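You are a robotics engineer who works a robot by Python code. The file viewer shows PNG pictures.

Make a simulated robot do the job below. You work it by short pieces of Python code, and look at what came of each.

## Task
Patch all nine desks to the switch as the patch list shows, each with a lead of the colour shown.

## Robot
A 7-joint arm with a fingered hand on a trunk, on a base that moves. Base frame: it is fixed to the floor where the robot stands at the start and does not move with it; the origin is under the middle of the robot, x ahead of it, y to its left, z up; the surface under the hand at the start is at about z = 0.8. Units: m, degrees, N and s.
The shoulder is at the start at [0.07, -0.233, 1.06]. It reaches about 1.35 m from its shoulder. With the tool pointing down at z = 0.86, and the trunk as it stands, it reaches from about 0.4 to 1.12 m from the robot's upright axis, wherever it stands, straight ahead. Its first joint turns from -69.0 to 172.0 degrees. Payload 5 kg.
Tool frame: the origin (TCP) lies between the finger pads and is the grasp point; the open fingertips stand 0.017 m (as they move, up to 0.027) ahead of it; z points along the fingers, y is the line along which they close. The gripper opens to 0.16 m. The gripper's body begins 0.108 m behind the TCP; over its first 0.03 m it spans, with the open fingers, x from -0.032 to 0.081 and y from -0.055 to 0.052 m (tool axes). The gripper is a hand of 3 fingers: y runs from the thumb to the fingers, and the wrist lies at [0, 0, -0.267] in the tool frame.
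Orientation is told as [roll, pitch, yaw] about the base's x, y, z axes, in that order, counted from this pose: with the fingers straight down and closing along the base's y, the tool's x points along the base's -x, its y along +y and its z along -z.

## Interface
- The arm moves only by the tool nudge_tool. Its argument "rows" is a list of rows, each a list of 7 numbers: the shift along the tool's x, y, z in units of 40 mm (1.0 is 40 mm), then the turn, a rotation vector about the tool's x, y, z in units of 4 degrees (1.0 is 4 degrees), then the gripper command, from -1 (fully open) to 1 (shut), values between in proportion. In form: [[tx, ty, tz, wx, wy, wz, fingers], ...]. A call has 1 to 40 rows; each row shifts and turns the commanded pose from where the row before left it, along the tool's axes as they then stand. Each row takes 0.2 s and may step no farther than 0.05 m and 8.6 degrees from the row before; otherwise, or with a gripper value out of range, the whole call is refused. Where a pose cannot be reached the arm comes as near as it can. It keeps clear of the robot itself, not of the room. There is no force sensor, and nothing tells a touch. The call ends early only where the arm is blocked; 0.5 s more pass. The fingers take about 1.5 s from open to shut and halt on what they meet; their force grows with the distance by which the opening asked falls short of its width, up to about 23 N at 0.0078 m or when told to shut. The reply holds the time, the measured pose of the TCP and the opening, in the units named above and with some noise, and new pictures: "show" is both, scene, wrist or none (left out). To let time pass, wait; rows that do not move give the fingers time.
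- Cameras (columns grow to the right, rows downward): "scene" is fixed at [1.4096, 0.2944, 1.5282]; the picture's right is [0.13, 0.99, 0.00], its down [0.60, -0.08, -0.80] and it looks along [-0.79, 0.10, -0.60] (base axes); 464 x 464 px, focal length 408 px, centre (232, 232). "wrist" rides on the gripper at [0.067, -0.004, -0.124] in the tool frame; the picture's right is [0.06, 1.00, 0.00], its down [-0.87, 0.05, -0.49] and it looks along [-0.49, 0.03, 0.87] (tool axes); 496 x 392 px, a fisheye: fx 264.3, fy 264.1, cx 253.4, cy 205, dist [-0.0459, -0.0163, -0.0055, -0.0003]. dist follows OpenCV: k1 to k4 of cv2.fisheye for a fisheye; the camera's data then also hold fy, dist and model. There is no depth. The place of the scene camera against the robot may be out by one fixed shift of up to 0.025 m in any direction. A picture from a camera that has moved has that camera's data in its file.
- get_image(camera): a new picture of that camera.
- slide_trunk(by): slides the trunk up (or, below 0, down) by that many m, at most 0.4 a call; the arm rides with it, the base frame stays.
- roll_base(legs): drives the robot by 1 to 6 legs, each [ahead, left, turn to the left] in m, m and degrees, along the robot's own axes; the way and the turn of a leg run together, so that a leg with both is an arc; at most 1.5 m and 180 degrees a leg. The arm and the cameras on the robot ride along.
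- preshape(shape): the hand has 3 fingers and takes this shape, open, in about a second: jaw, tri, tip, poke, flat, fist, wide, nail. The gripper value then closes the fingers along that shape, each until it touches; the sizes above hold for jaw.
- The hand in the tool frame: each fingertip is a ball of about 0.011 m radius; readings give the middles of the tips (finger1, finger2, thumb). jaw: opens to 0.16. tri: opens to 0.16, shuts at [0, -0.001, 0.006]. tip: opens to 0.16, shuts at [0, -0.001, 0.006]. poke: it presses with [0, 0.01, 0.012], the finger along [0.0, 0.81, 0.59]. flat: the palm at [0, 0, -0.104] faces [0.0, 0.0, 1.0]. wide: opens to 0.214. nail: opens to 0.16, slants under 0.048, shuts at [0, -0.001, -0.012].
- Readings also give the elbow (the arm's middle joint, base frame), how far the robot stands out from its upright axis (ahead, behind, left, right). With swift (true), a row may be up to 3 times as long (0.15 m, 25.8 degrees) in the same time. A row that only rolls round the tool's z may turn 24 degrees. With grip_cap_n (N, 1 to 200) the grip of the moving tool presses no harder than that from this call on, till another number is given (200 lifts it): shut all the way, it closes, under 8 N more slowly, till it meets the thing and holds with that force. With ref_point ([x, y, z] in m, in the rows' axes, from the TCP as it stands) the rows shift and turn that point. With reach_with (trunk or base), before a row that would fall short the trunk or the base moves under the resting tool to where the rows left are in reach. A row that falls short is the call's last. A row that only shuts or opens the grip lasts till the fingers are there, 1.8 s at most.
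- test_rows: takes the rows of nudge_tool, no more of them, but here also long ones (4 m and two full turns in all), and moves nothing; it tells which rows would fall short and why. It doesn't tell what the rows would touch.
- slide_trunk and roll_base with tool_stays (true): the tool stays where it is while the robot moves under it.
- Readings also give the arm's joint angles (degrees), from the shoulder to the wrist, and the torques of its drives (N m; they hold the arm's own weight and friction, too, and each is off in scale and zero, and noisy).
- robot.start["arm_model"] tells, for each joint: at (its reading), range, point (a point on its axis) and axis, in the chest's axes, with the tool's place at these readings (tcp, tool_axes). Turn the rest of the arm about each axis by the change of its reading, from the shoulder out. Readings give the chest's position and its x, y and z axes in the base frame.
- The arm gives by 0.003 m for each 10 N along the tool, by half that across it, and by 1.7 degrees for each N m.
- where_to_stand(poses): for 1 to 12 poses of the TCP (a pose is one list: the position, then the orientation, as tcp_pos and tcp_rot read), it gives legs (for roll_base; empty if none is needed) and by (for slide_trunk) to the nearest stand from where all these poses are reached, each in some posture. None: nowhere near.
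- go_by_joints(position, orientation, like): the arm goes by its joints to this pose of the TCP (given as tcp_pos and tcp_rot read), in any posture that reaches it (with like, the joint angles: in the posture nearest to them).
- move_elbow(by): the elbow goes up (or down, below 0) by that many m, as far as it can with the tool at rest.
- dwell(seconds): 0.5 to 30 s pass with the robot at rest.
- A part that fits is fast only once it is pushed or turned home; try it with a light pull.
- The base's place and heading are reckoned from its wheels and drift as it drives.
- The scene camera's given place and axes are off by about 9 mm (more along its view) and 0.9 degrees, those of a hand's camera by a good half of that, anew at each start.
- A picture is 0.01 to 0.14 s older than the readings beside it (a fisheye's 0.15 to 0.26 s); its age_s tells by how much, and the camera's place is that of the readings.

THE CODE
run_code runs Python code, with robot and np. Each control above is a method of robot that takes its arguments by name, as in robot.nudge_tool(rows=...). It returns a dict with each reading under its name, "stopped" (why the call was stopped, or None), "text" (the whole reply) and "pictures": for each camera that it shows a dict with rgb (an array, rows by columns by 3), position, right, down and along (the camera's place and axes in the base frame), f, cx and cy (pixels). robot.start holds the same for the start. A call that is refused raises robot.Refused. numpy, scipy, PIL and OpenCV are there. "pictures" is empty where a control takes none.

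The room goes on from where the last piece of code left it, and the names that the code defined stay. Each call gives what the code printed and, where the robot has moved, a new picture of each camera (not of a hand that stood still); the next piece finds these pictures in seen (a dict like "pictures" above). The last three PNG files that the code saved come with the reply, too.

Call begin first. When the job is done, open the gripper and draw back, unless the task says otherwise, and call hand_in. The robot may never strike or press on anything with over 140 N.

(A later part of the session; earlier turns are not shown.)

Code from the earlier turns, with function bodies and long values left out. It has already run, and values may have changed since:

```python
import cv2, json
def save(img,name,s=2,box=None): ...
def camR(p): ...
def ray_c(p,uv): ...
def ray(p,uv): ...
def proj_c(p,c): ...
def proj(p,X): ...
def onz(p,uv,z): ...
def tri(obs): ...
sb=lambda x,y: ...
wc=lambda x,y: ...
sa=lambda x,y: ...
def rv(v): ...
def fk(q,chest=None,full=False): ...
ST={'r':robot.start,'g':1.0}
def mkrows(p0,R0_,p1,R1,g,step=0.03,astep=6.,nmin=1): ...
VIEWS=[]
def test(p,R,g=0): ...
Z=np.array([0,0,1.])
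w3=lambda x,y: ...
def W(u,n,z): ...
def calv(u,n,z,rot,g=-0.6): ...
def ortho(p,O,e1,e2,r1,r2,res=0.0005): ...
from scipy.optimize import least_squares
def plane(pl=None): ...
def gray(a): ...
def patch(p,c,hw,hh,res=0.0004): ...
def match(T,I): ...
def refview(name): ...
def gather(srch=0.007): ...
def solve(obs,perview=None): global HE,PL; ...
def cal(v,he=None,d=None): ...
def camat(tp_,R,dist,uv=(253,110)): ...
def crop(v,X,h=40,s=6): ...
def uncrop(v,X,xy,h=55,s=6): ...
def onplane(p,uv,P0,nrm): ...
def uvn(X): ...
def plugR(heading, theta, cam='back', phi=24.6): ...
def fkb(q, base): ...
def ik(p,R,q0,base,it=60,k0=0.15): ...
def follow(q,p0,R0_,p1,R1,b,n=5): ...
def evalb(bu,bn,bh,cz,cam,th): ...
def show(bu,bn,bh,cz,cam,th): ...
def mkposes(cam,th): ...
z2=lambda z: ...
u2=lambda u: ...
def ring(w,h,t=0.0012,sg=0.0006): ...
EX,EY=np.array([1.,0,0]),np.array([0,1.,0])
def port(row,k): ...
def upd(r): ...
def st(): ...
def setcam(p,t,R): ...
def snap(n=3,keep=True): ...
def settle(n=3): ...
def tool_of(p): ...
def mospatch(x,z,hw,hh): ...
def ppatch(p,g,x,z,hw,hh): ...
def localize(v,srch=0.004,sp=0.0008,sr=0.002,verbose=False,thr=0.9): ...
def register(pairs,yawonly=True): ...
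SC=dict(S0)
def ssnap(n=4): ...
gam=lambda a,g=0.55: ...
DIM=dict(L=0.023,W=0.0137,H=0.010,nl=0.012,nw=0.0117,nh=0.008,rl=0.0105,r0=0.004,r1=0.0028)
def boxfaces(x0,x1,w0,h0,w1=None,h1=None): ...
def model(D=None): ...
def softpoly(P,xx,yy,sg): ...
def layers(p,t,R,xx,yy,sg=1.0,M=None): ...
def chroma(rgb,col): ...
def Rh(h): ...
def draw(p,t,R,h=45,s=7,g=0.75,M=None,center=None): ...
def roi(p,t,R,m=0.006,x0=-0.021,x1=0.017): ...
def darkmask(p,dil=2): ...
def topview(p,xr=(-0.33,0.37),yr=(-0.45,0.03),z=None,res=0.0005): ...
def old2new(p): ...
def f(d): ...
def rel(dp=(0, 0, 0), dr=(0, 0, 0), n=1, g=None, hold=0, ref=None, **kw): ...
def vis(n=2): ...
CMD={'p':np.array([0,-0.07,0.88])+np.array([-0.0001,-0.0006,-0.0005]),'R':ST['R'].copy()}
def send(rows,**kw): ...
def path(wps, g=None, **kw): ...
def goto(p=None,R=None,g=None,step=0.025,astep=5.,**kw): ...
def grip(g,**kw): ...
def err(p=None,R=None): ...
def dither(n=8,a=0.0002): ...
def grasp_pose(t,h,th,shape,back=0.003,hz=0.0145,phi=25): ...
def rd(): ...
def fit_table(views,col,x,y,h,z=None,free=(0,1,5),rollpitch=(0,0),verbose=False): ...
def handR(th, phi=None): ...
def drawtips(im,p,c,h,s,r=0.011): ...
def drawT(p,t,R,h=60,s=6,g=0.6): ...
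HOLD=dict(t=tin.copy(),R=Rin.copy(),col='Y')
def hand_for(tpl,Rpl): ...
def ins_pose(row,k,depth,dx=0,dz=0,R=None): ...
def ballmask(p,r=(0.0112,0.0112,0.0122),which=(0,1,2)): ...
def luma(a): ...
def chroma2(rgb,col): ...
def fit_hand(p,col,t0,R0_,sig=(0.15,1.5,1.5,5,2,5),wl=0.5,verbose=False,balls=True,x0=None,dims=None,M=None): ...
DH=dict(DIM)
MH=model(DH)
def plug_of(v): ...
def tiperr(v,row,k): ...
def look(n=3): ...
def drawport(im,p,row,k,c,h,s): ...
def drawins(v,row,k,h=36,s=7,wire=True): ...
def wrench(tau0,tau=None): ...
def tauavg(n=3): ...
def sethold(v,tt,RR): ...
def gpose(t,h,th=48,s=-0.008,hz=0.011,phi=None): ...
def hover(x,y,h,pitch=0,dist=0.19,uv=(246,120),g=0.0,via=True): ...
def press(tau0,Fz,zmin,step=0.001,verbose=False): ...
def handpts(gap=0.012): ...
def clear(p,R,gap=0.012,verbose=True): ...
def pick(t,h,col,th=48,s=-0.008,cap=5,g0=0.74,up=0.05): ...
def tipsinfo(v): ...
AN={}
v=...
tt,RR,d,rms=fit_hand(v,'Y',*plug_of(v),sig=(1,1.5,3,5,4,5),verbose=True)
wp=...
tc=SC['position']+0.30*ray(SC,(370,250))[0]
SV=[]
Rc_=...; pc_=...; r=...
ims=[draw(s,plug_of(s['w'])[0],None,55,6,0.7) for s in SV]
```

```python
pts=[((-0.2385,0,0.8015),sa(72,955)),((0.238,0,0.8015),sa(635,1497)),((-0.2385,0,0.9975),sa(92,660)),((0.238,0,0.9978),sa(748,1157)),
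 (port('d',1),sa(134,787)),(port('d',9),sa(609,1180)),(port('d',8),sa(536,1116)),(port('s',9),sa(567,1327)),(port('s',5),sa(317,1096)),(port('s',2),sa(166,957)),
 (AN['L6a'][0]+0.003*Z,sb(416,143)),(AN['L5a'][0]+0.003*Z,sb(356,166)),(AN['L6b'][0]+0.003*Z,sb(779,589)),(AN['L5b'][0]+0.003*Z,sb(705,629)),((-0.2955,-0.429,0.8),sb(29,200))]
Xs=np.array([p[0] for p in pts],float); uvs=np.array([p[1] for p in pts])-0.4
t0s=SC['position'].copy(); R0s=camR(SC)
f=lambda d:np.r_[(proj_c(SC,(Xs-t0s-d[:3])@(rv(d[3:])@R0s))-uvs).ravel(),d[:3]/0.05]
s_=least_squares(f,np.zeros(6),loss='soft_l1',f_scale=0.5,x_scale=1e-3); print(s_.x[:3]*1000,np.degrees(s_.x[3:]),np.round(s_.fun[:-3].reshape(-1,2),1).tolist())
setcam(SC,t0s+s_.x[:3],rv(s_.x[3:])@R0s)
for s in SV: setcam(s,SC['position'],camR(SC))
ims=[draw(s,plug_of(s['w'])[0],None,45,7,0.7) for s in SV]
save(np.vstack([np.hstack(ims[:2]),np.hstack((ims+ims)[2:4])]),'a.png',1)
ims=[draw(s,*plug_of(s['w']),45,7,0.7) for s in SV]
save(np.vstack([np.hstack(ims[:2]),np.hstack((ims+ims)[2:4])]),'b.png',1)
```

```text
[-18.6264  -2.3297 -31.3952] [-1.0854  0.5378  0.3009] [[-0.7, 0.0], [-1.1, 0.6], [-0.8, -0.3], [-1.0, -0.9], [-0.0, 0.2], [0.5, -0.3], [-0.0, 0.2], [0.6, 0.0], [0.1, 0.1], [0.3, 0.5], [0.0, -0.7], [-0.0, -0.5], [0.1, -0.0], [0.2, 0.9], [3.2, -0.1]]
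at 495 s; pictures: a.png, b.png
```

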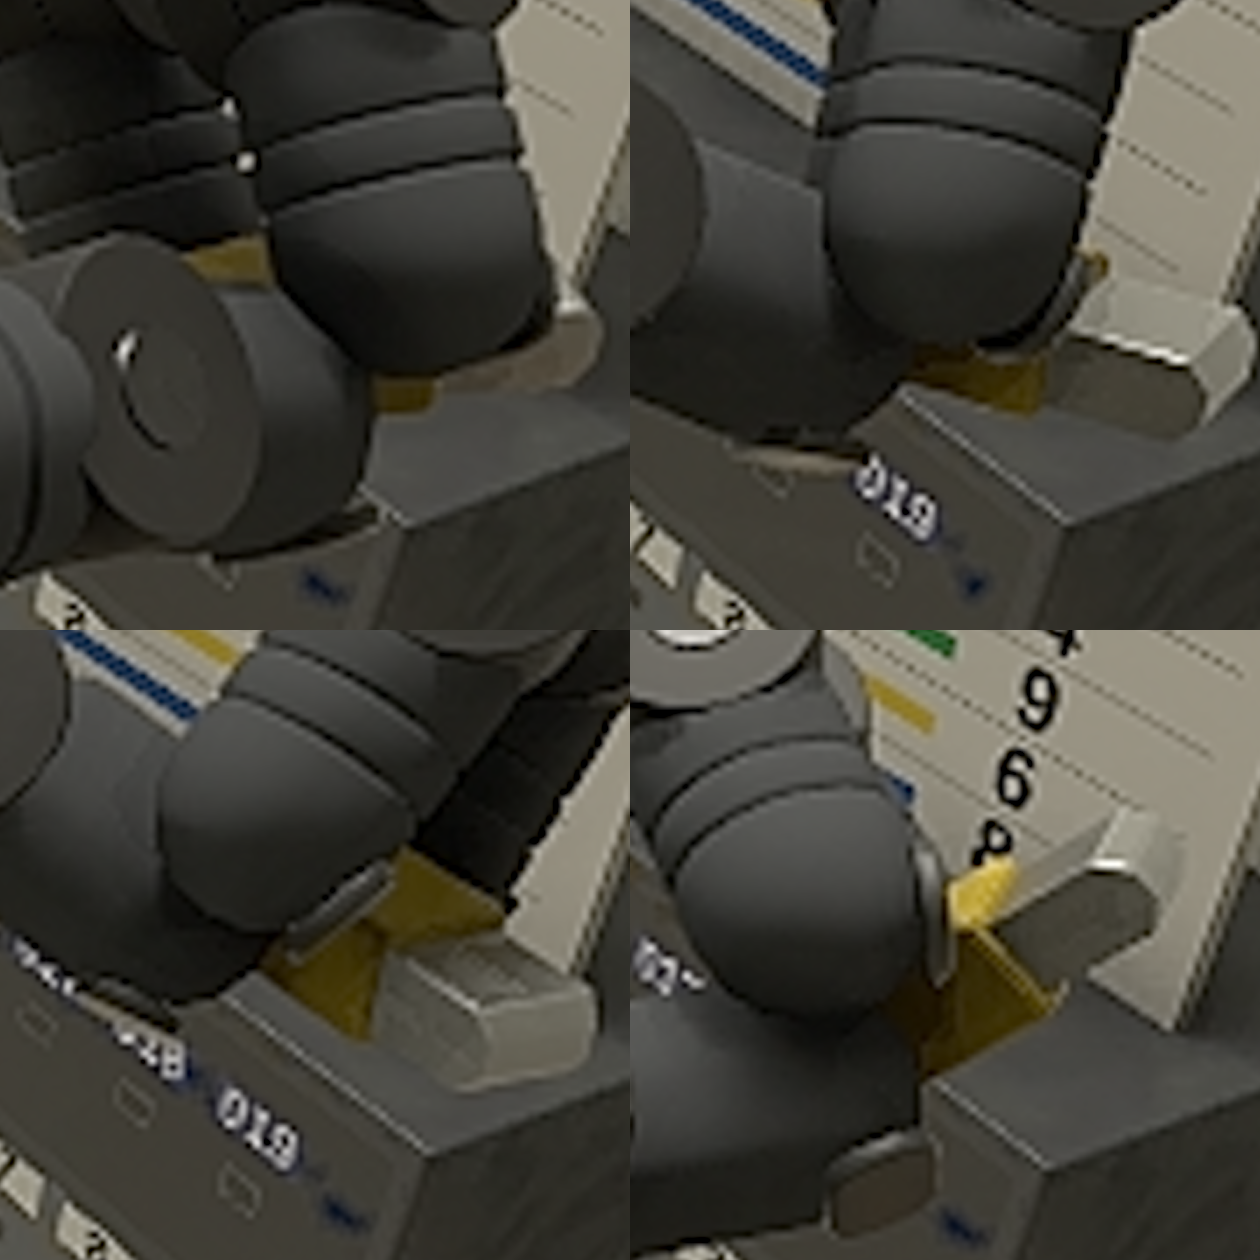

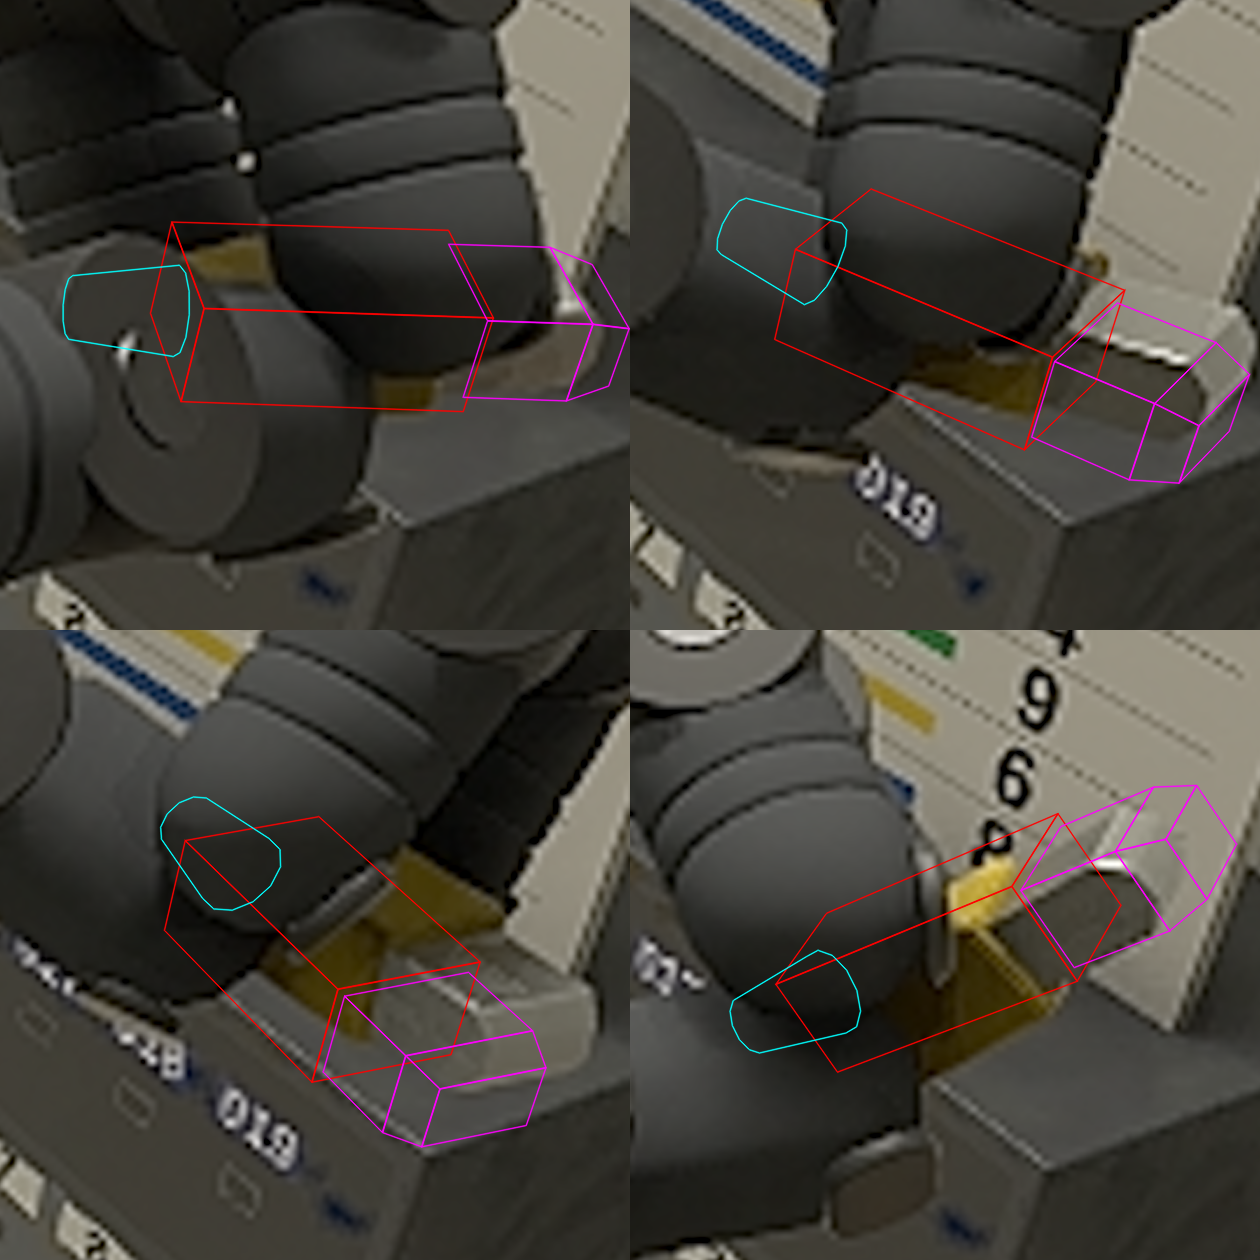

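```python
ws=[v]+[s['w'] for s in SV]
save(np.hstack([draw(w,plug_of(w)[0],None,26,7,0.6) for w in ws]),'a.png',1)
for w in ws: fit_hand(w,'Y',*plug_of(w),sig=(2,1.5,3,5,8,10),verbose=True); print(np.round(w['tips']*1000,1).tolist())
Lh,Wh,Hh=DIM['L']/2,DIM['W']/2,DIM['H']/2
def uc(i,xy):
    s=SV[i]; c=proj(s,plug_of(s['w'])[0]); o=np.array([630*(i%2),630*(i//2)]); return (np.array(xy)-o)/7+c-45
ob=[(1,'b',(1,-1,-1),(1033,412)),(1,'b',(1,1,1),(1105,262)),(1,'c',(1,-1,1),(1175,358)),(1,'c',(1,1,1),(1238,300)),
(2,'b',(1,-1,1),(385,945)),(2,'b',(1,1,1),(502,912)),(2,'b',(1,-1,-1),(365,1040)),(2,'c',(1,-1,1),(470,1003)),(2,'c',(1,1,1),(570,985)),(2,'t',(1,-1,1),(487,1030)),(2,'t',(1,-1,-1),(485,1070)),(2,'t',(1,1,1),(593,1010)),
(3,'b',(1,-1,1),(975,928)),(3,'b',(1,1,1),(1012,862)),(3,'b',(1,-1,-1),(1055,1012)),(3,'c',(1,-1,1),(1105,868)),(3,'c',(1,1,1),(1140,805)),(3,'t',(1,-1,1),(1145,880)),(3,'t',(1,-1,-1),(1160,915))]
def f(x):
    out=[]
    for i,k,sg,xy in ob:
        t0,R0_=plug_of(SV[i]['w']); t1=t0+R0_@x[:3]/1000+x[6:9]/1000; R1=R0_@rv(np.radians(x[3:6]))
        P={'b':(Lh,Wh,Hh),'c':(Lh+x[9]/1000,x[10]/1000,x[11]/1000),'t':(Lh+x[12]/1000,x[13]/1000,x[14]/1000)}[k]
        out+=list(proj(SV[i],t1+R1@(np.array(P)*sg))-uc(i,xy))
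    return np.r_[out,x[6:9]/5]
s_=least_squares(f,np.r_[np.zeros(9),10,5.8,4,12,5.5,2]); print(np.round(s_.x,1),np.round(s_.fun,1))
```

```text
hand fit [ 0.04  0.21 -0.   -0.64 -0.12  0.53  0.4  -2.08] rms 0.20 tip shift [0.04 0.43 0.05]
[[15.2, 12.6, 6.7], [-14.5, 3.1, 3.3], [0.6, -10.2, 4.3]]
hand fit [  0.88   0.41  -0.     5.89 -11.6    2.43   0.13  -1.79] rms 0.22 tip shift [0.37 1.16 4.81]
[[15.2, 12.6, 6.7], [-14.9, 1.7, 4.1], [0.6, -10.9, 4.9]]
hand fit [ -0.43   0.96   0.38   1.83 -11.06   3.49   1.41  -1.56] rms 0.20 tip shift [-0.91  2.32  4.95]
[[15.2, 12.6, 6.7], [-14.9, 1.5, 4.0], [0.6, -10.9, 4.9]]
hand fit [-1.77 -3.72 -1.39 -0.31 -0.28 -9.9  -2.09 -0.99] rms 0.22 tip shift [-2.12 -7.81 -1.26]
[[15.2, 12.6, 6.7], [-14.9, 1.5, 4.0], [0.6, -10.9, 4.9]]
hand fit [  1.11   3.2    2.31  -3.11   0.33 -10.02  -6.12   3.49] rms 0.26 tip shift [ 0.74 -0.94  2.29]
[[15.2, 12.6, 6.7], [-14.9, 1.5, 4.0], [0.6, -10.9, 4.9]]
[-8.4  1.   1.2  0.4 -7.6  2.5  3.1  6.7 -4.2 11.1  5.4  3.8 12.7  5.1  1.7] [-0.4  0.6  0.2 -1.3  0.8  0.3 -1.1  0.5 -1.4 -0.7  0.9 -0.3 -0.9 -0.2  0.6  0.5  2.1 -0.6 -0.1  0.9 -0.8  0.2 -0.4  0.2  0.9  0.3  1.2 -0.2  0.4
  0.3 -0.3  0.1 -1.2  1.1 -1.3 -0.5  0.5 -1.2  0.6  1.3 -0.8]
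at 495 s; pictures: a.png
```

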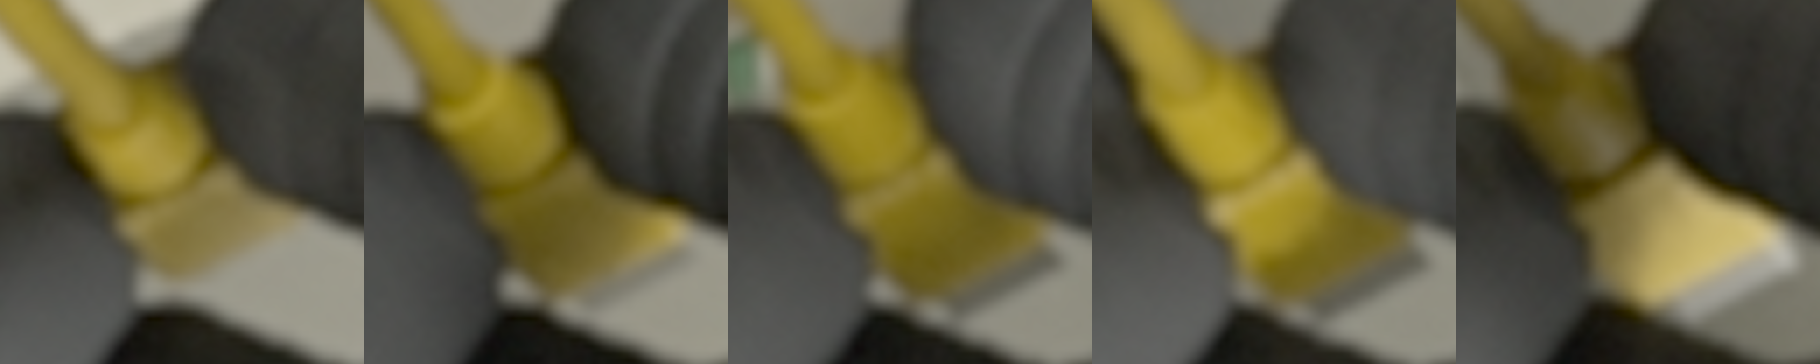

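```python
bo=[(0,(398,247)),(1,(950,220)),(2,(275,815)),(3,(797,892))]
def f2(x):
    out=list(f(x)[:-3])
    for i,xy in bo:
        w=SV[i]['w']; tp,tR=tool_of(w); out+=list(2*(proj(SV[i],tp+tR@w['tips'][1]+x[6:9]/1000)-uc(i,xy)))
    return np.r_[out,x[6:9]/5]
s_=least_squares(f2,s_.x); print(np.round(s_.x,1),np.round(s_.fun[-11:],1))
x=s_.x; Ht=HOLD['t']+HOLD['R']@x[:3]/1000; HR=HOLD['R']@rv(np.radians(x[3:6]))
print(np.round((SV[2]['w']['tips']-Ht)@HR*1000,1))
ims=[]
for w in ws[1:]:
    tp,tR=tool_of(w); ims.append(draw(w,tp+tR@Ht,tR@HR,26,8,0.6,M=MH))
save(np.hstack(ims),'a.png',1)
```

```text
[-7.8  3.6  1.1  2.4 -7.8  1.5 -1.9 10.8 -9.6 11.7  5.4  4.  13.   5.1  1.9] [ 2.  -0.1 -1.5 -1.4  1.7 -2.1  1.   0.5 -0.4  2.2 -1.9]
[[ -8.4  10.4   2.2]
 [  5.7 -13.8  18. ]
 [ -8.2 -17.2   4.3]]
at 495 s; pictures: a.png
```

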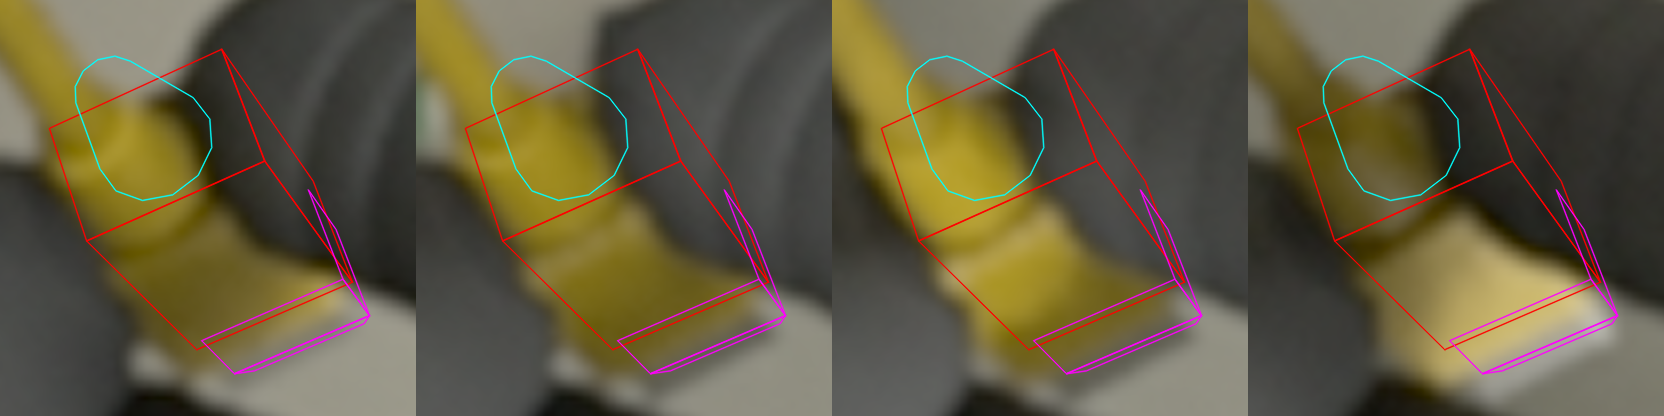

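```python
DIM.update(nl=0.0127); MD=model(); DH.update(nl=0.0127); TIP=DIM['L']/2+DIM['nl']
def model(D=None):
    D=DIM if D is None else D; L=D['L']/2; an=np.arange(12)*np.pi/6
    rel=np.r_[np.c_[np.full(12,-L),D['r0']*np.cos(an),D['r0']*np.sin(an)],np.c_[np.full(12,-L-D['rl']),D['r1']*np.cos(an),D['r1']*np.sin(an)]]
    return dict(body=boxfaces(-L,L,D['W'],D['H']),nose=boxfaces(L,L+D['nl']-0.002,D['nw'],D['nh'])[2:],tip=boxfaces(L+D['nl']-0.002,L+D['nl'],D['nw'],D['nh'],D['nw']-0.001,D['nh']-0.004)[1:],rel=rel)
MD=model(); MH=model(DH)
def pinch_prior(v,s=None):
    # plug pose in the tool frame from the fingertips, keeping HOLD's pitch and height
    F,T=v['tips'][0],v['tips'][2]; m=(F+T)/2; l=(m-HOLD['t'])@HOLD['R']; return l
HOLD['t']=Ht+HR@np.array([0,-0.002,0.002]); HOLD['R']=HR@rv(np.radians([-2,-2,1]))
for w in ws[1:]: fit_hand(w,'Y',*plug_of(w),sig=(0.15,1.5,3,5,8,5),verbose=True)
print(pinch_prior(ws[2]))
wp=[hand_for(np.array([0.3,-0.28,1.34]),Rh(70)),hand_for(np.array([0.17,-0.13,1.32]),Rh(140))]
path([(p,R,0.01,2.5) for p,R in wp]); upd(robot.dwell(seconds=4)); st()
```

```text
hand fit [ 0.01  0.09 -0.1   4.78  0.83 -0.86  0.11 -2.87] rms 0.23 tip shift [ 0.01 -0.26 -0.46]
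hand fit [ 0.01  0.57 -0.11  1.85  1.13  0.81  1.42 -2.64] rms 0.20 tip shift [-0.    0.92 -0.59]
hand fit [ 0.   -1.42 -2.52 -4.16 11.83 -2.83  2.11 -4.45] rms 0.27 tip shift [-0.55 -2.8  -7.48]
hand fit [ 0.02  2.28  2.44 -4.79 13.2  -4.19 -0.48  1.72] rms 0.28 tip shift [-0.69  0.28 -3.05]
[-0.0083 -0.0013  0.0015]
t 511.5 pos [ 0.1789 -0.132   1.3328] rot [ 23.8 -32.8 102.4] gap 0.0002 q [ 117   22 -142   47  -42   85  -19] elb [-0.08 -0.54  1.64]
at 512 s; pictures: scene, wrist
```

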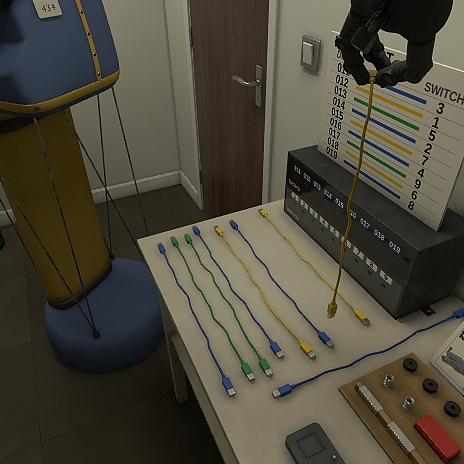

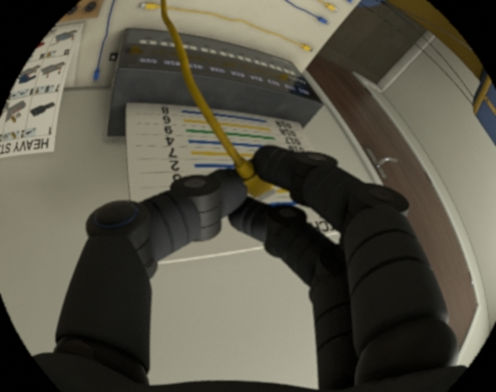

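```python
for z in(0.88,0.9,0.92): print(onz(SC,[(331.5,309)],z))
v=snap(); print(tri([(SC,(331.5,309)),(v,(163,2))]))
```

```text
[[ 0.2063 -0.1577  0.88  ]]
[[ 0.2202 -0.1708  0.9   ]]
[[ 0.2341 -0.1839  0.92  ]]
(array([ 0.1649, -0.0937,  0.8082]), [array([8.6, 0.1]), array([ 6.9, -5.1])])
at 512 s; pictures: none, as the robot has not moved
```

```python
wp=[hand_for(np.array([0.185,-0.082,1.28]),Rh(140))]
path([(p,R,0.005,2.5) for p,R in wp]); upd(robot.dwell(seconds=3)); s1=ssnap(1)
wp=[hand_for(np.array([0.17,-0.082,1.225]),Rh(140)),hand_for(np.array([0.10,-0.09,1.17]),Rh(145)),hand_for(np.array([-0.02,-0.105,1.06]),Rh(150)),hand_for(np.array([-0.14,-0.115,0.93]),Rh(150)),hand_for(np.array([-0.18,-0.11,0.88]),Rh(135)),ins_pose('s',1,-0.045)]
path([(p,R,0.008,2.5) for p,R in wp]); v=look(5); st()
tt,RR,d,rms=fit_hand(v,'Y',*plug_of(v),sig=(0.15,1.5,3,5,8,5),verbose=True)
save(np.hstack([draw(v,tt,RR,30,9,0.6,M=MH),draw(v,tt,None,30,9,0.6)]),'a.png',1)
s=ssnap(); save(s['rgb'],'b.png',4,(170,170,464,420))
```

```text
t 539.1 pos [-0.1784 -0.074   0.8705] rot [ 24.5 -33.   52.2] gap 0.0002 q [  80   38 -112  108  -23  -21   32] elb [-0.03 -0.67  1.33]
hand fit [ 0.01  0.62 -0.07 -0.74  0.46  1.87  0.12 -1.96] rms 0.33 tip shift [-0.    1.41 -0.27]
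at 539 s; pictures: scene, wrist, a.png, b.png
```

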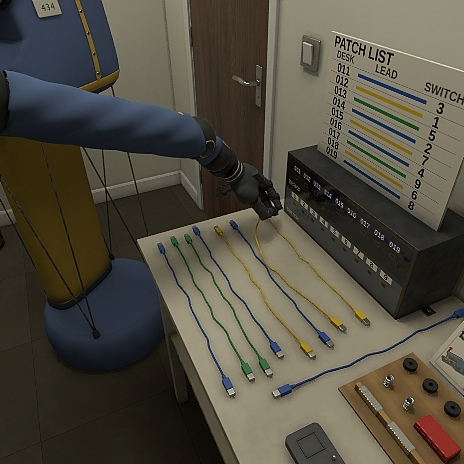

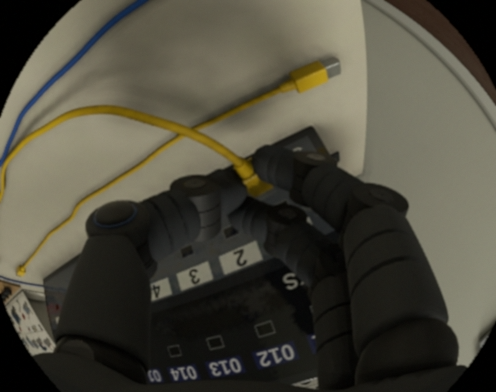

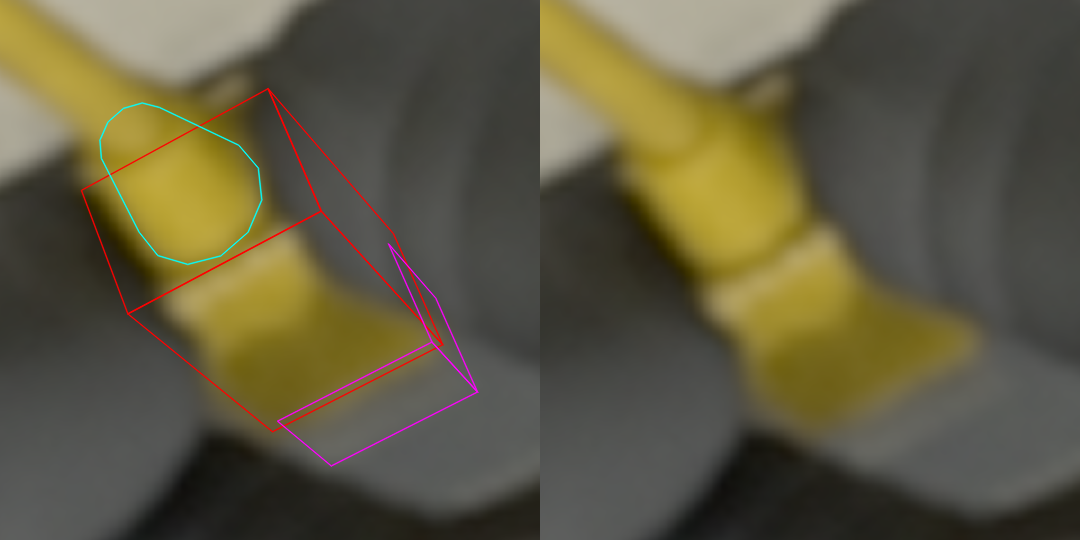

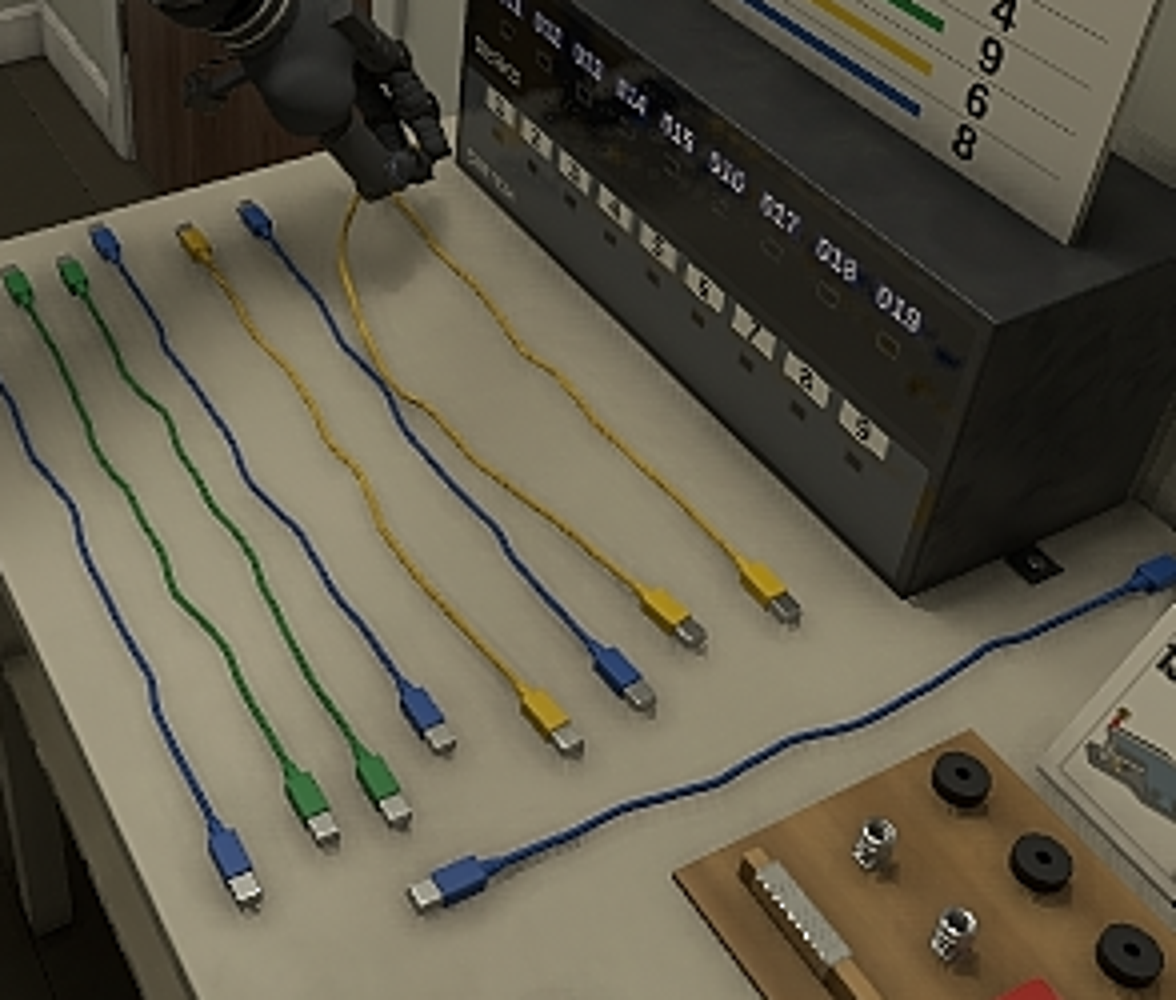

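```python
sethold(v,tt,RR)
def align(row,k,depth=-0.0025,dx=0,dz=0,n=5,tol=0.0004):
    p3,R3=ins_pose(row,k,depth,dx,dz); goto(p3+ST.get('bias',np.zeros(3)),R3,step=0.002)
    for i in range(n):
        v=look(2); e,a=tiperr(v,row,k); e=e-[dx,depth,dz]
        if max(abs(e[0]),abs(e[2]))<tol: break
        goto(CMD['p']-0.6*e*[1,0.5,1])
    print('aligned',v['nf'],np.round(e*1000,2),np.round(a,1)); return v
def feed(row,k,dmax,Fmax,tau0,step=0.001,dx=0,dz=0,gain=0.4,fit=True):
    ims=[]
    for i in range(25):
        v=look(2); e,a=tiperr(v,row,k); F=wrench(tau0); s=''
        if fit:
            tt,RR,d,rms=fit_hand(v,HOLD['col'],*plug_of(v),sig=(0.15,1.5,3,5,8,5)); s='inhand %s tipfit %s'%(np.round(d[1:6],1),np.round((tt+RR[:,0]*TIP-port(row,k))*1000,1))
        print('tip',np.round(e*1000,1),'F',np.round(F,1),s); ims.append(drawins(v,row,k,26,6))
        if e[1]>dmax or F[1]>Fmax: break
        goto(CMD['p']+step*EY-(gain*(e-[dx,0,dz])*[1,0,1] if e[1]<0.002 else 0),step=step/2)
    return v,e,F,ims
def sheet(ims,name='a.png',n=6):
    ims=list(ims)[-18:]
    while len(ims)%n and len(ims)>n: ims.append(np.zeros_like(ims[0]))
    save(np.vstack([np.hstack(ims[i:i+n]) for i in range(0,len(ims),n)]),name,1)
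goto(*ins_pose('s',1,-0.012),step=0.005); v=look(5); tt,RR,d,rms=fit_hand(v,'Y',*plug_of(v),sig=(0.15,1.5,3,5,8,5),verbose=True); sethold(v,tt,RR); tipsinfo(v)
v=align('s',1); tau0=tauavg(3)
v,e,F,ims=feed('s',1,0.005,4.5,tau0); sheet(ims)
```

```text
hand fit [ 0.01 -0.02 -0.26  1.52  0.89 -0.51 -0.33 -1.52] rms 0.32 tip shift [ 0.   -0.23 -0.64]
tips in plug frame [[-7.9, 12.2, 0.9], [5.4, -12.9, 16.0], [-9.1, -16.1, 1.8]] gap 0.0002
aligned 5 [0.01 1.98 0.24] [ 0.5 -0.2 -0.5]
tip [ 0.1 -0.6  0.2] F [ 0.1  0.5 -0.2] inhand [-0.2 -0.1  1.  -0.  -0.1] tipfit [ 0.3 -0.6  0. ]
tip [-0.1  0.2 -0.4] F [ 0.2 -0.5  1. ] inhand [-0.2 -0.1  0.9  0.   0.1] tipfit [ 0.   0.2 -0.5]
tip [-0.1  0.9 -0. ] F [ 0.2  1.2 -1.1] inhand [ 0.2  0.2  1.  -2.   0.5] tipfit [-0.5  0.9  1.1]
tip [ 0.5  1.6 -0.2] F [ 1.4  3.4 -1.4] inhand [ 0.   0.2  0.5 -1.8  1.6] tipfit [-0.2  1.6  0.8]
tip [-0.1  1.9  0.5] F [-0.   3.8 -0.7] inhand [ 0.   0.3 -0.9 -1.1  0.7] tipfit [-0.4  1.9  1.3]
tip [0.1 2.2 0.3] F [ 0.1  5.5 -0.5] inhand [-0.1  0.2 -0.1 -1.2  0.8] tipfit [-0.2  2.2  1. ]
at 555 s; pictures: scene, wrist, a.png
```

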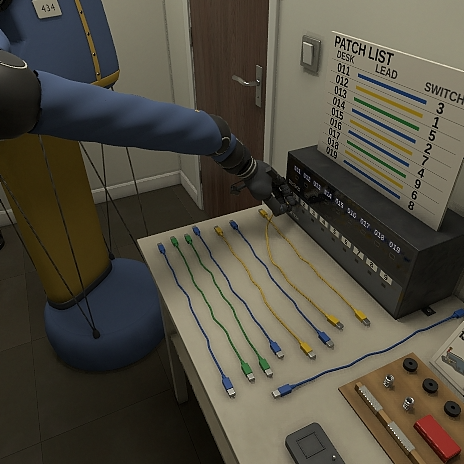

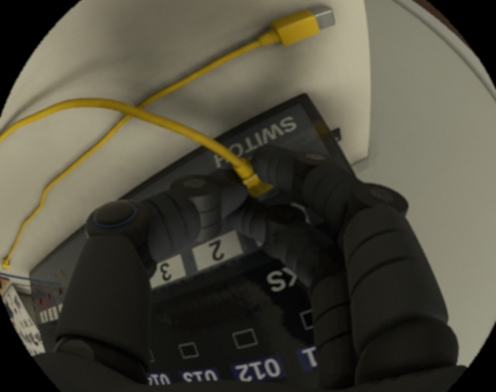

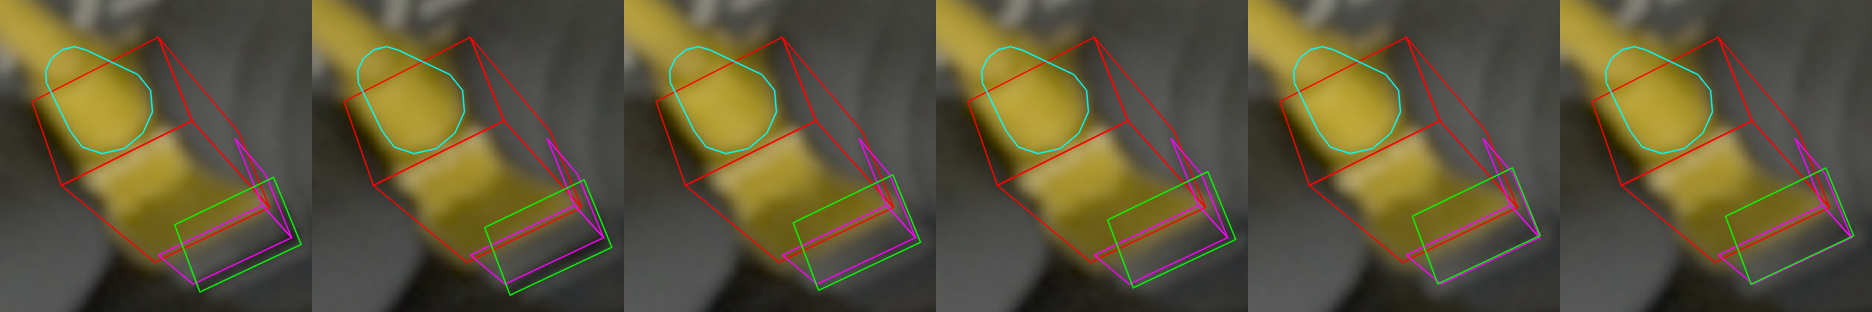

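```python
v,e,F,ims=feed('s',1,0.007,11,tau0,gain=0); sheet(ims); tipsinfo(v)
```

```text
tip [0.1 2.2 0.3] F [ 0.3  7.1 -1.7] inhand [-0.1  0.2 -0.2 -1.   0.7] tipfit [-0.1  2.2  0.9]
tip [0.1 2.6 0.2] F [-0.2  9.  -1.4] inhand [-0.2  0.  -0.4 -1.3  1.3] tipfit [-0.3  2.6  0.8]
tip [0.1 2.8 0.1] F [-0.6  9.7 -0.7] inhand [-0.3 -0.   0.1 -1.5  1.5] tipfit [-0.3  2.8  0.7]
tip [ 0.2  3.2 -0.1] F [-0.2 12.  -1.3] inhand [-0.5 -0.2  0.4 -1.8  1.6] tipfit [0.  3.1 0.5]
tips in plug frame [[-7.9, 12.2, 0.2], [4.3, -14.3, 15.8], [-7.4, -16.4, 2.8]] gap 0.0002
at 559 s; pictures: scene, wrist, a.png
```

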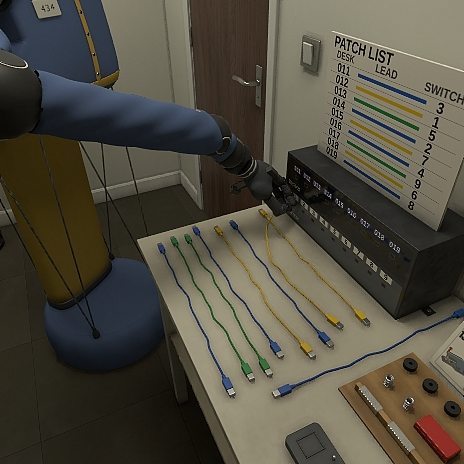

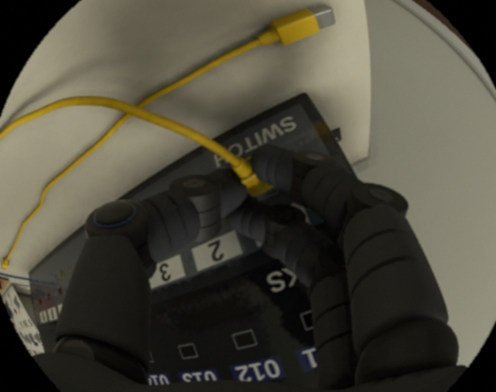

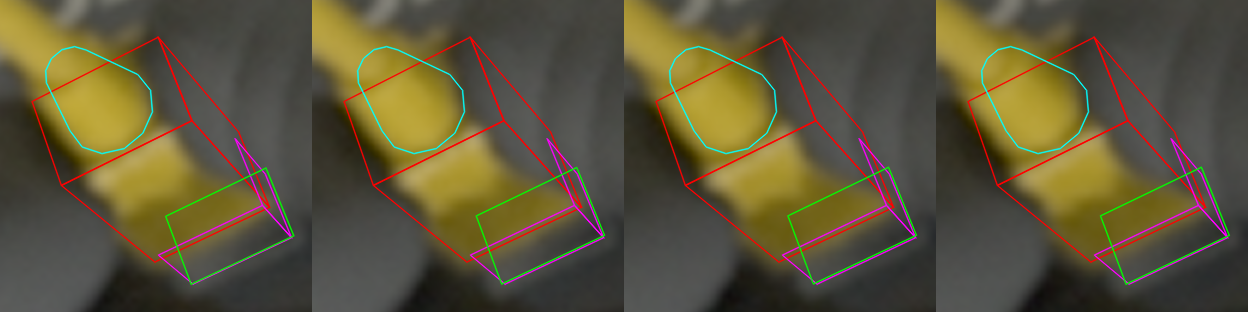

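```python
def state(row,k,tau0,tag='',ims=None):
    v=look(2); e,a=tiperr(v,row,k); F=wrench(tau0)
    tt,RR,d,rms=fit_hand(v,HOLD['col'],*plug_of(v),sig=(0.15,1.5,3,5,8,5)); ef=tt+RR[:,0]*TIP-port(row,k)
    print(tag,'tip',np.round(e*1000,1),'F',np.round(F,1),'inhand',np.round(d[1:6],1),'tipfit',np.round(ef*1000,1),'cmd',np.round(err(*tool_of(v))[:3],1))
    if ims is not None: ims.append(drawins(v,row,k,26,6))
    return v,e,F,ef
ims=[]
goto(CMD['p']-0.0025*EY,step=0.0005); v,e,F,ef=state('s',1,tau0,'ease',ims); c0=CMD['p'].copy()
for dx in (0.001,0.002,0.003,0.001,-0.001,-0.002,-0.003,0):
    goto(c0+dx*EX,step=0.0004); v,e,F,ef=state('s',1,tau0,'dx %.0f'%(dx*1000),ims)
    if e[1]>0.004: break
sheet(ims)
```

```text
ease tip [ 0.6  2.9 -0.4] F [-0.1  7.1 -1.6] inhand [-0.3  0.1 -0.2 -2.3  2.1] tipfit [0.  2.9 0.7] cmd [2.  1.1 0.6]
dx 1 tip [ 1.2  2.5 -0.8] F [ 1.5  5.1 -1.6] inhand [-0.1  0.3  0.9 -2.7  2.8] tipfit [0.  2.5 0.7] cmd [1.6 0.7 0.2]
dx 2 tip [ 1.4  2.5 -0.7] F [ 2.   5.1 -1. ] inhand [ 0.   0.2  1.1 -2.7  3.5] tipfit [-0.1  2.5  0.7] cmd [0.9 0.7 0.3]
dx 3 tip [ 1.6  2.6 -0.6] F [ 2.4  5.3 -1. ] inhand [ 0.   0.2  0.5 -2.3  3.6] tipfit [0.  2.6 0.6] cmd [0.1 0.8 0.3]
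dx 1 tip [ 1.3  3.2 -0. ] F [ 1.3  5.3 -0. ] inhand [-0.1  0.   0.6 -1.7  3.1] tipfit [0.  3.2 0.8] cmd [1.7 1.4 1. ]
dx -1 tip [-0.1  3.3  0.8] F [-0.7  4.  -0.3] inhand [-0.4 -0.2  0.2 -0.4  1.1] tipfit [-0.2  3.2  0.9] cmd [2.3 1.4 1.8]
dx -2 tip [-0.5  3.3  0.1] F [-1.2  4.3 -0.6] inhand [-0.3  0.1  1.1 -1.6  1. ] tipfit [-0.6  3.3  0.9] cmd [2.9 1.5 1.1]
dx -3 tip [-1.1  3.4  0.5] F [-2.3  4.2 -0.1] inhand [-0.5 -0.   0.1 -0.9  0.1] tipfit [-0.7  3.4  0.8] cmd [3.2 1.6 1.4]
dx 0 tip [-0.3  3.6 -0. ] F [ 0.1  5.7 -0.8] inhand [-0.2  0.   1.2 -2.   1.2] tipfit [-0.6  3.6  0.9] cmd [1.1 1.8 1. ]
at 572 s; pictures: scene, wrist, a.png
```

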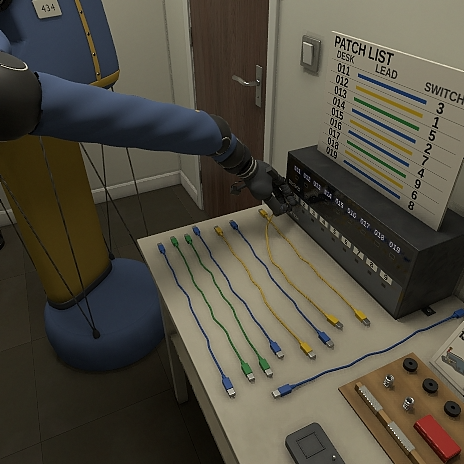

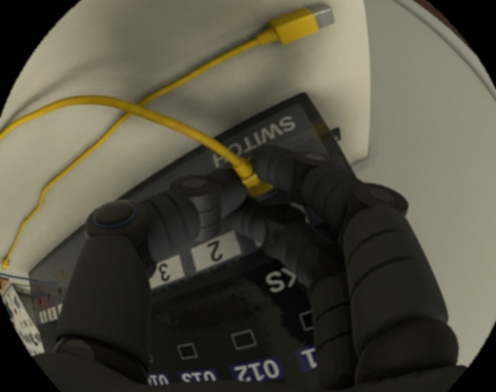

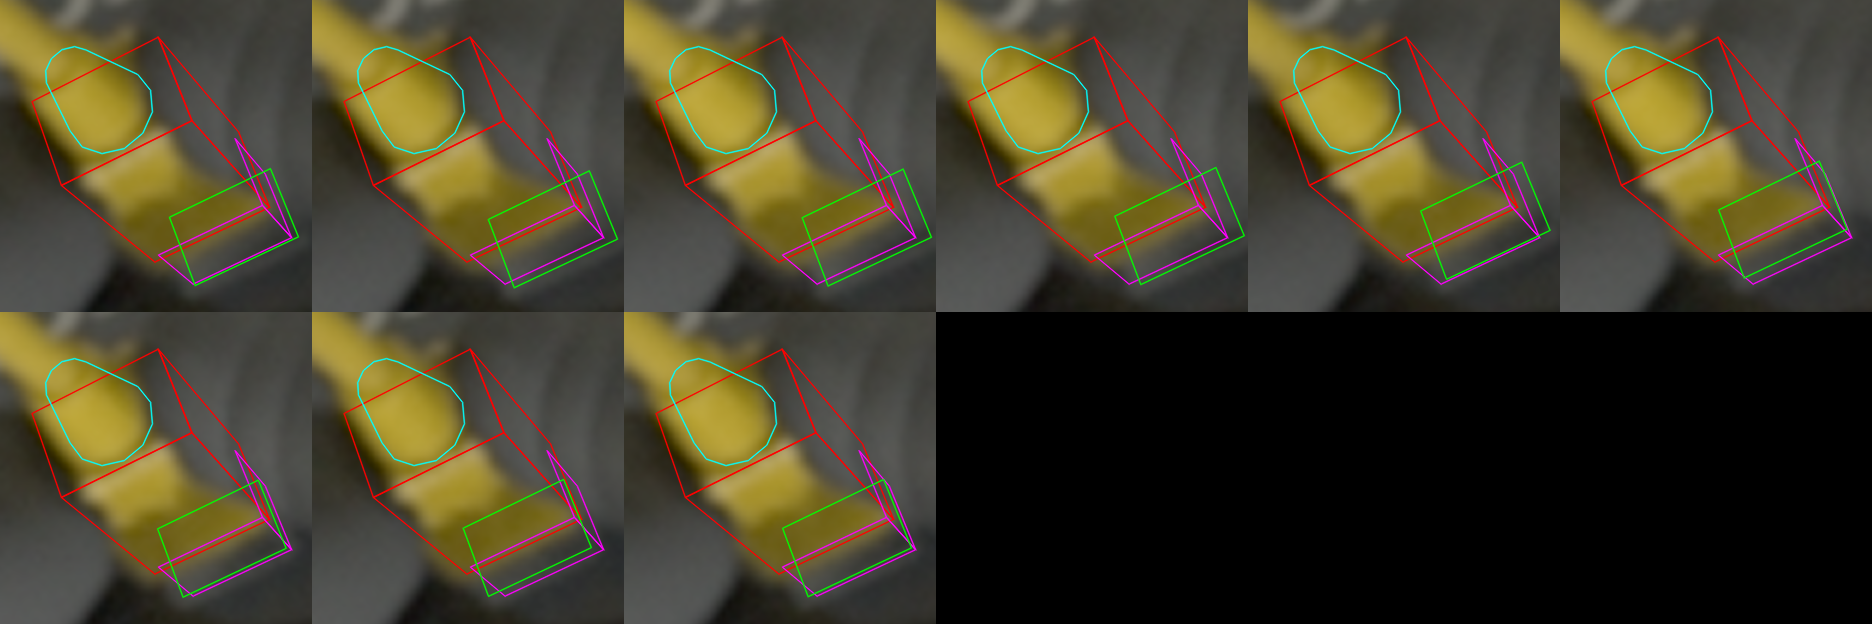

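```python
def rectv(v,X,hw=0.014,res=0.00005,R=None,lo=None,hi=None):
    # upright close view about X
    d=X-v['position']; d/=np.linalg.norm(d); e1=np.cross(d,Z); e1/=np.linalg.norm(e1); e2=np.cross(e1,d)
    im=ortho(v,X,e1,e2,(-hw,hw),(-hw,hw),res); n=im.shape[0]
    pj=lambda P:(lambda q:np.c_[(q@e1+hw)/res,(hw-q@e2)/res])(np.array([onplane(v,proj(v,p)[None],X,d)[0]-X for p in np.atleast_2d(P)]))
    lo=np.percentile(im,1) if lo is None else lo; hi=np.percentile(im.mean(2),90) if hi is None else hi
    return np.ascontiguousarray(((im-lo)/(hi-lo)*255).clip(0,255).astype(np.uint8)),pj
def portview(v,row,k,hw=0.014,res=0.00005,wire=True):
    im,pj=rectv(v,port(row,k)-0.006*EY+0.002*Z,hw,res)
    if wire:
        Q=pj(port(row,k)+np.array([[-1,0,-1],[1,0,-1],[1,0,1],[-1,0,1]])*[0.0061,0,0.00425])
        for q in Q: cv2.circle(im,tuple(np.round(q).astype(int)),3,(0,255,0),-1)
    return im
v=localize(settle(24),verbose=2); im1=portview(v,'s',1)
fit_hand(v,'Y',*plug_of(v),sig=(5,1.5,3,5,8,5),verbose=True)
vs=[q for q in VIEWS[-24:] if q is not None]
fit_hand(vs[2],'Y',*plug_of(vs[2]),sig=(5,1.5,3,5,8,5),verbose=True)
goto(CMD['p']-0.007*EY,step=0.001); v2=localize(settle(24),verbose=2); print(tiperr(v2,'s',1),wrench(tau0)); fit_hand(v2,'Y',*plug_of(v2),sig=(5,1.5,3,5,8,5),verbose=True)
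save(np.hstack([im1,portview(v2,'s',1)]),'a.png',1.5)
```

```text
loc 5 rms 0.10 [ 0.3061 -0.4242 -0.6611] [-0.0056 -0.0207  0.0326] ['sl2', 'dl2', 'dp2', 'dp3', 'sp7']
hand fit [-0.87 -0.02  0.44  0.98 -1.68  1.1   0.04 -0.61] rms 0.31 tip shift [-0.88  0.45  1.16]
hand fit [ 0.99 -0.31 -0.33 -1.01 -1.53 -1.13 -0.76 -0.8 ] rms 0.29 tip shift [ 0.98 -0.79  0.33]
loc 6 rms 0.12 [ 0.6378 -1.0793  0.4383] [-0.0173 -0.0057  0.0657] ['sl2', 'dl2', 'dp2', 'sl3', 'dp3', 'sp8']
(array([-0.0009, -0.0032, -0.0009]), array([ 0.4243, -0.2744, -0.5736])) [ 0.0492  0.1372 -0.5091]
hand fit [ 1.97 -0.11 -0.95  0.21 -1.58  0.1  -0.07 -1.2 ] rms 0.31 tip shift [ 1.96 -0.07 -0.27]
at 575 s; pictures: scene, wrist, a.png
```

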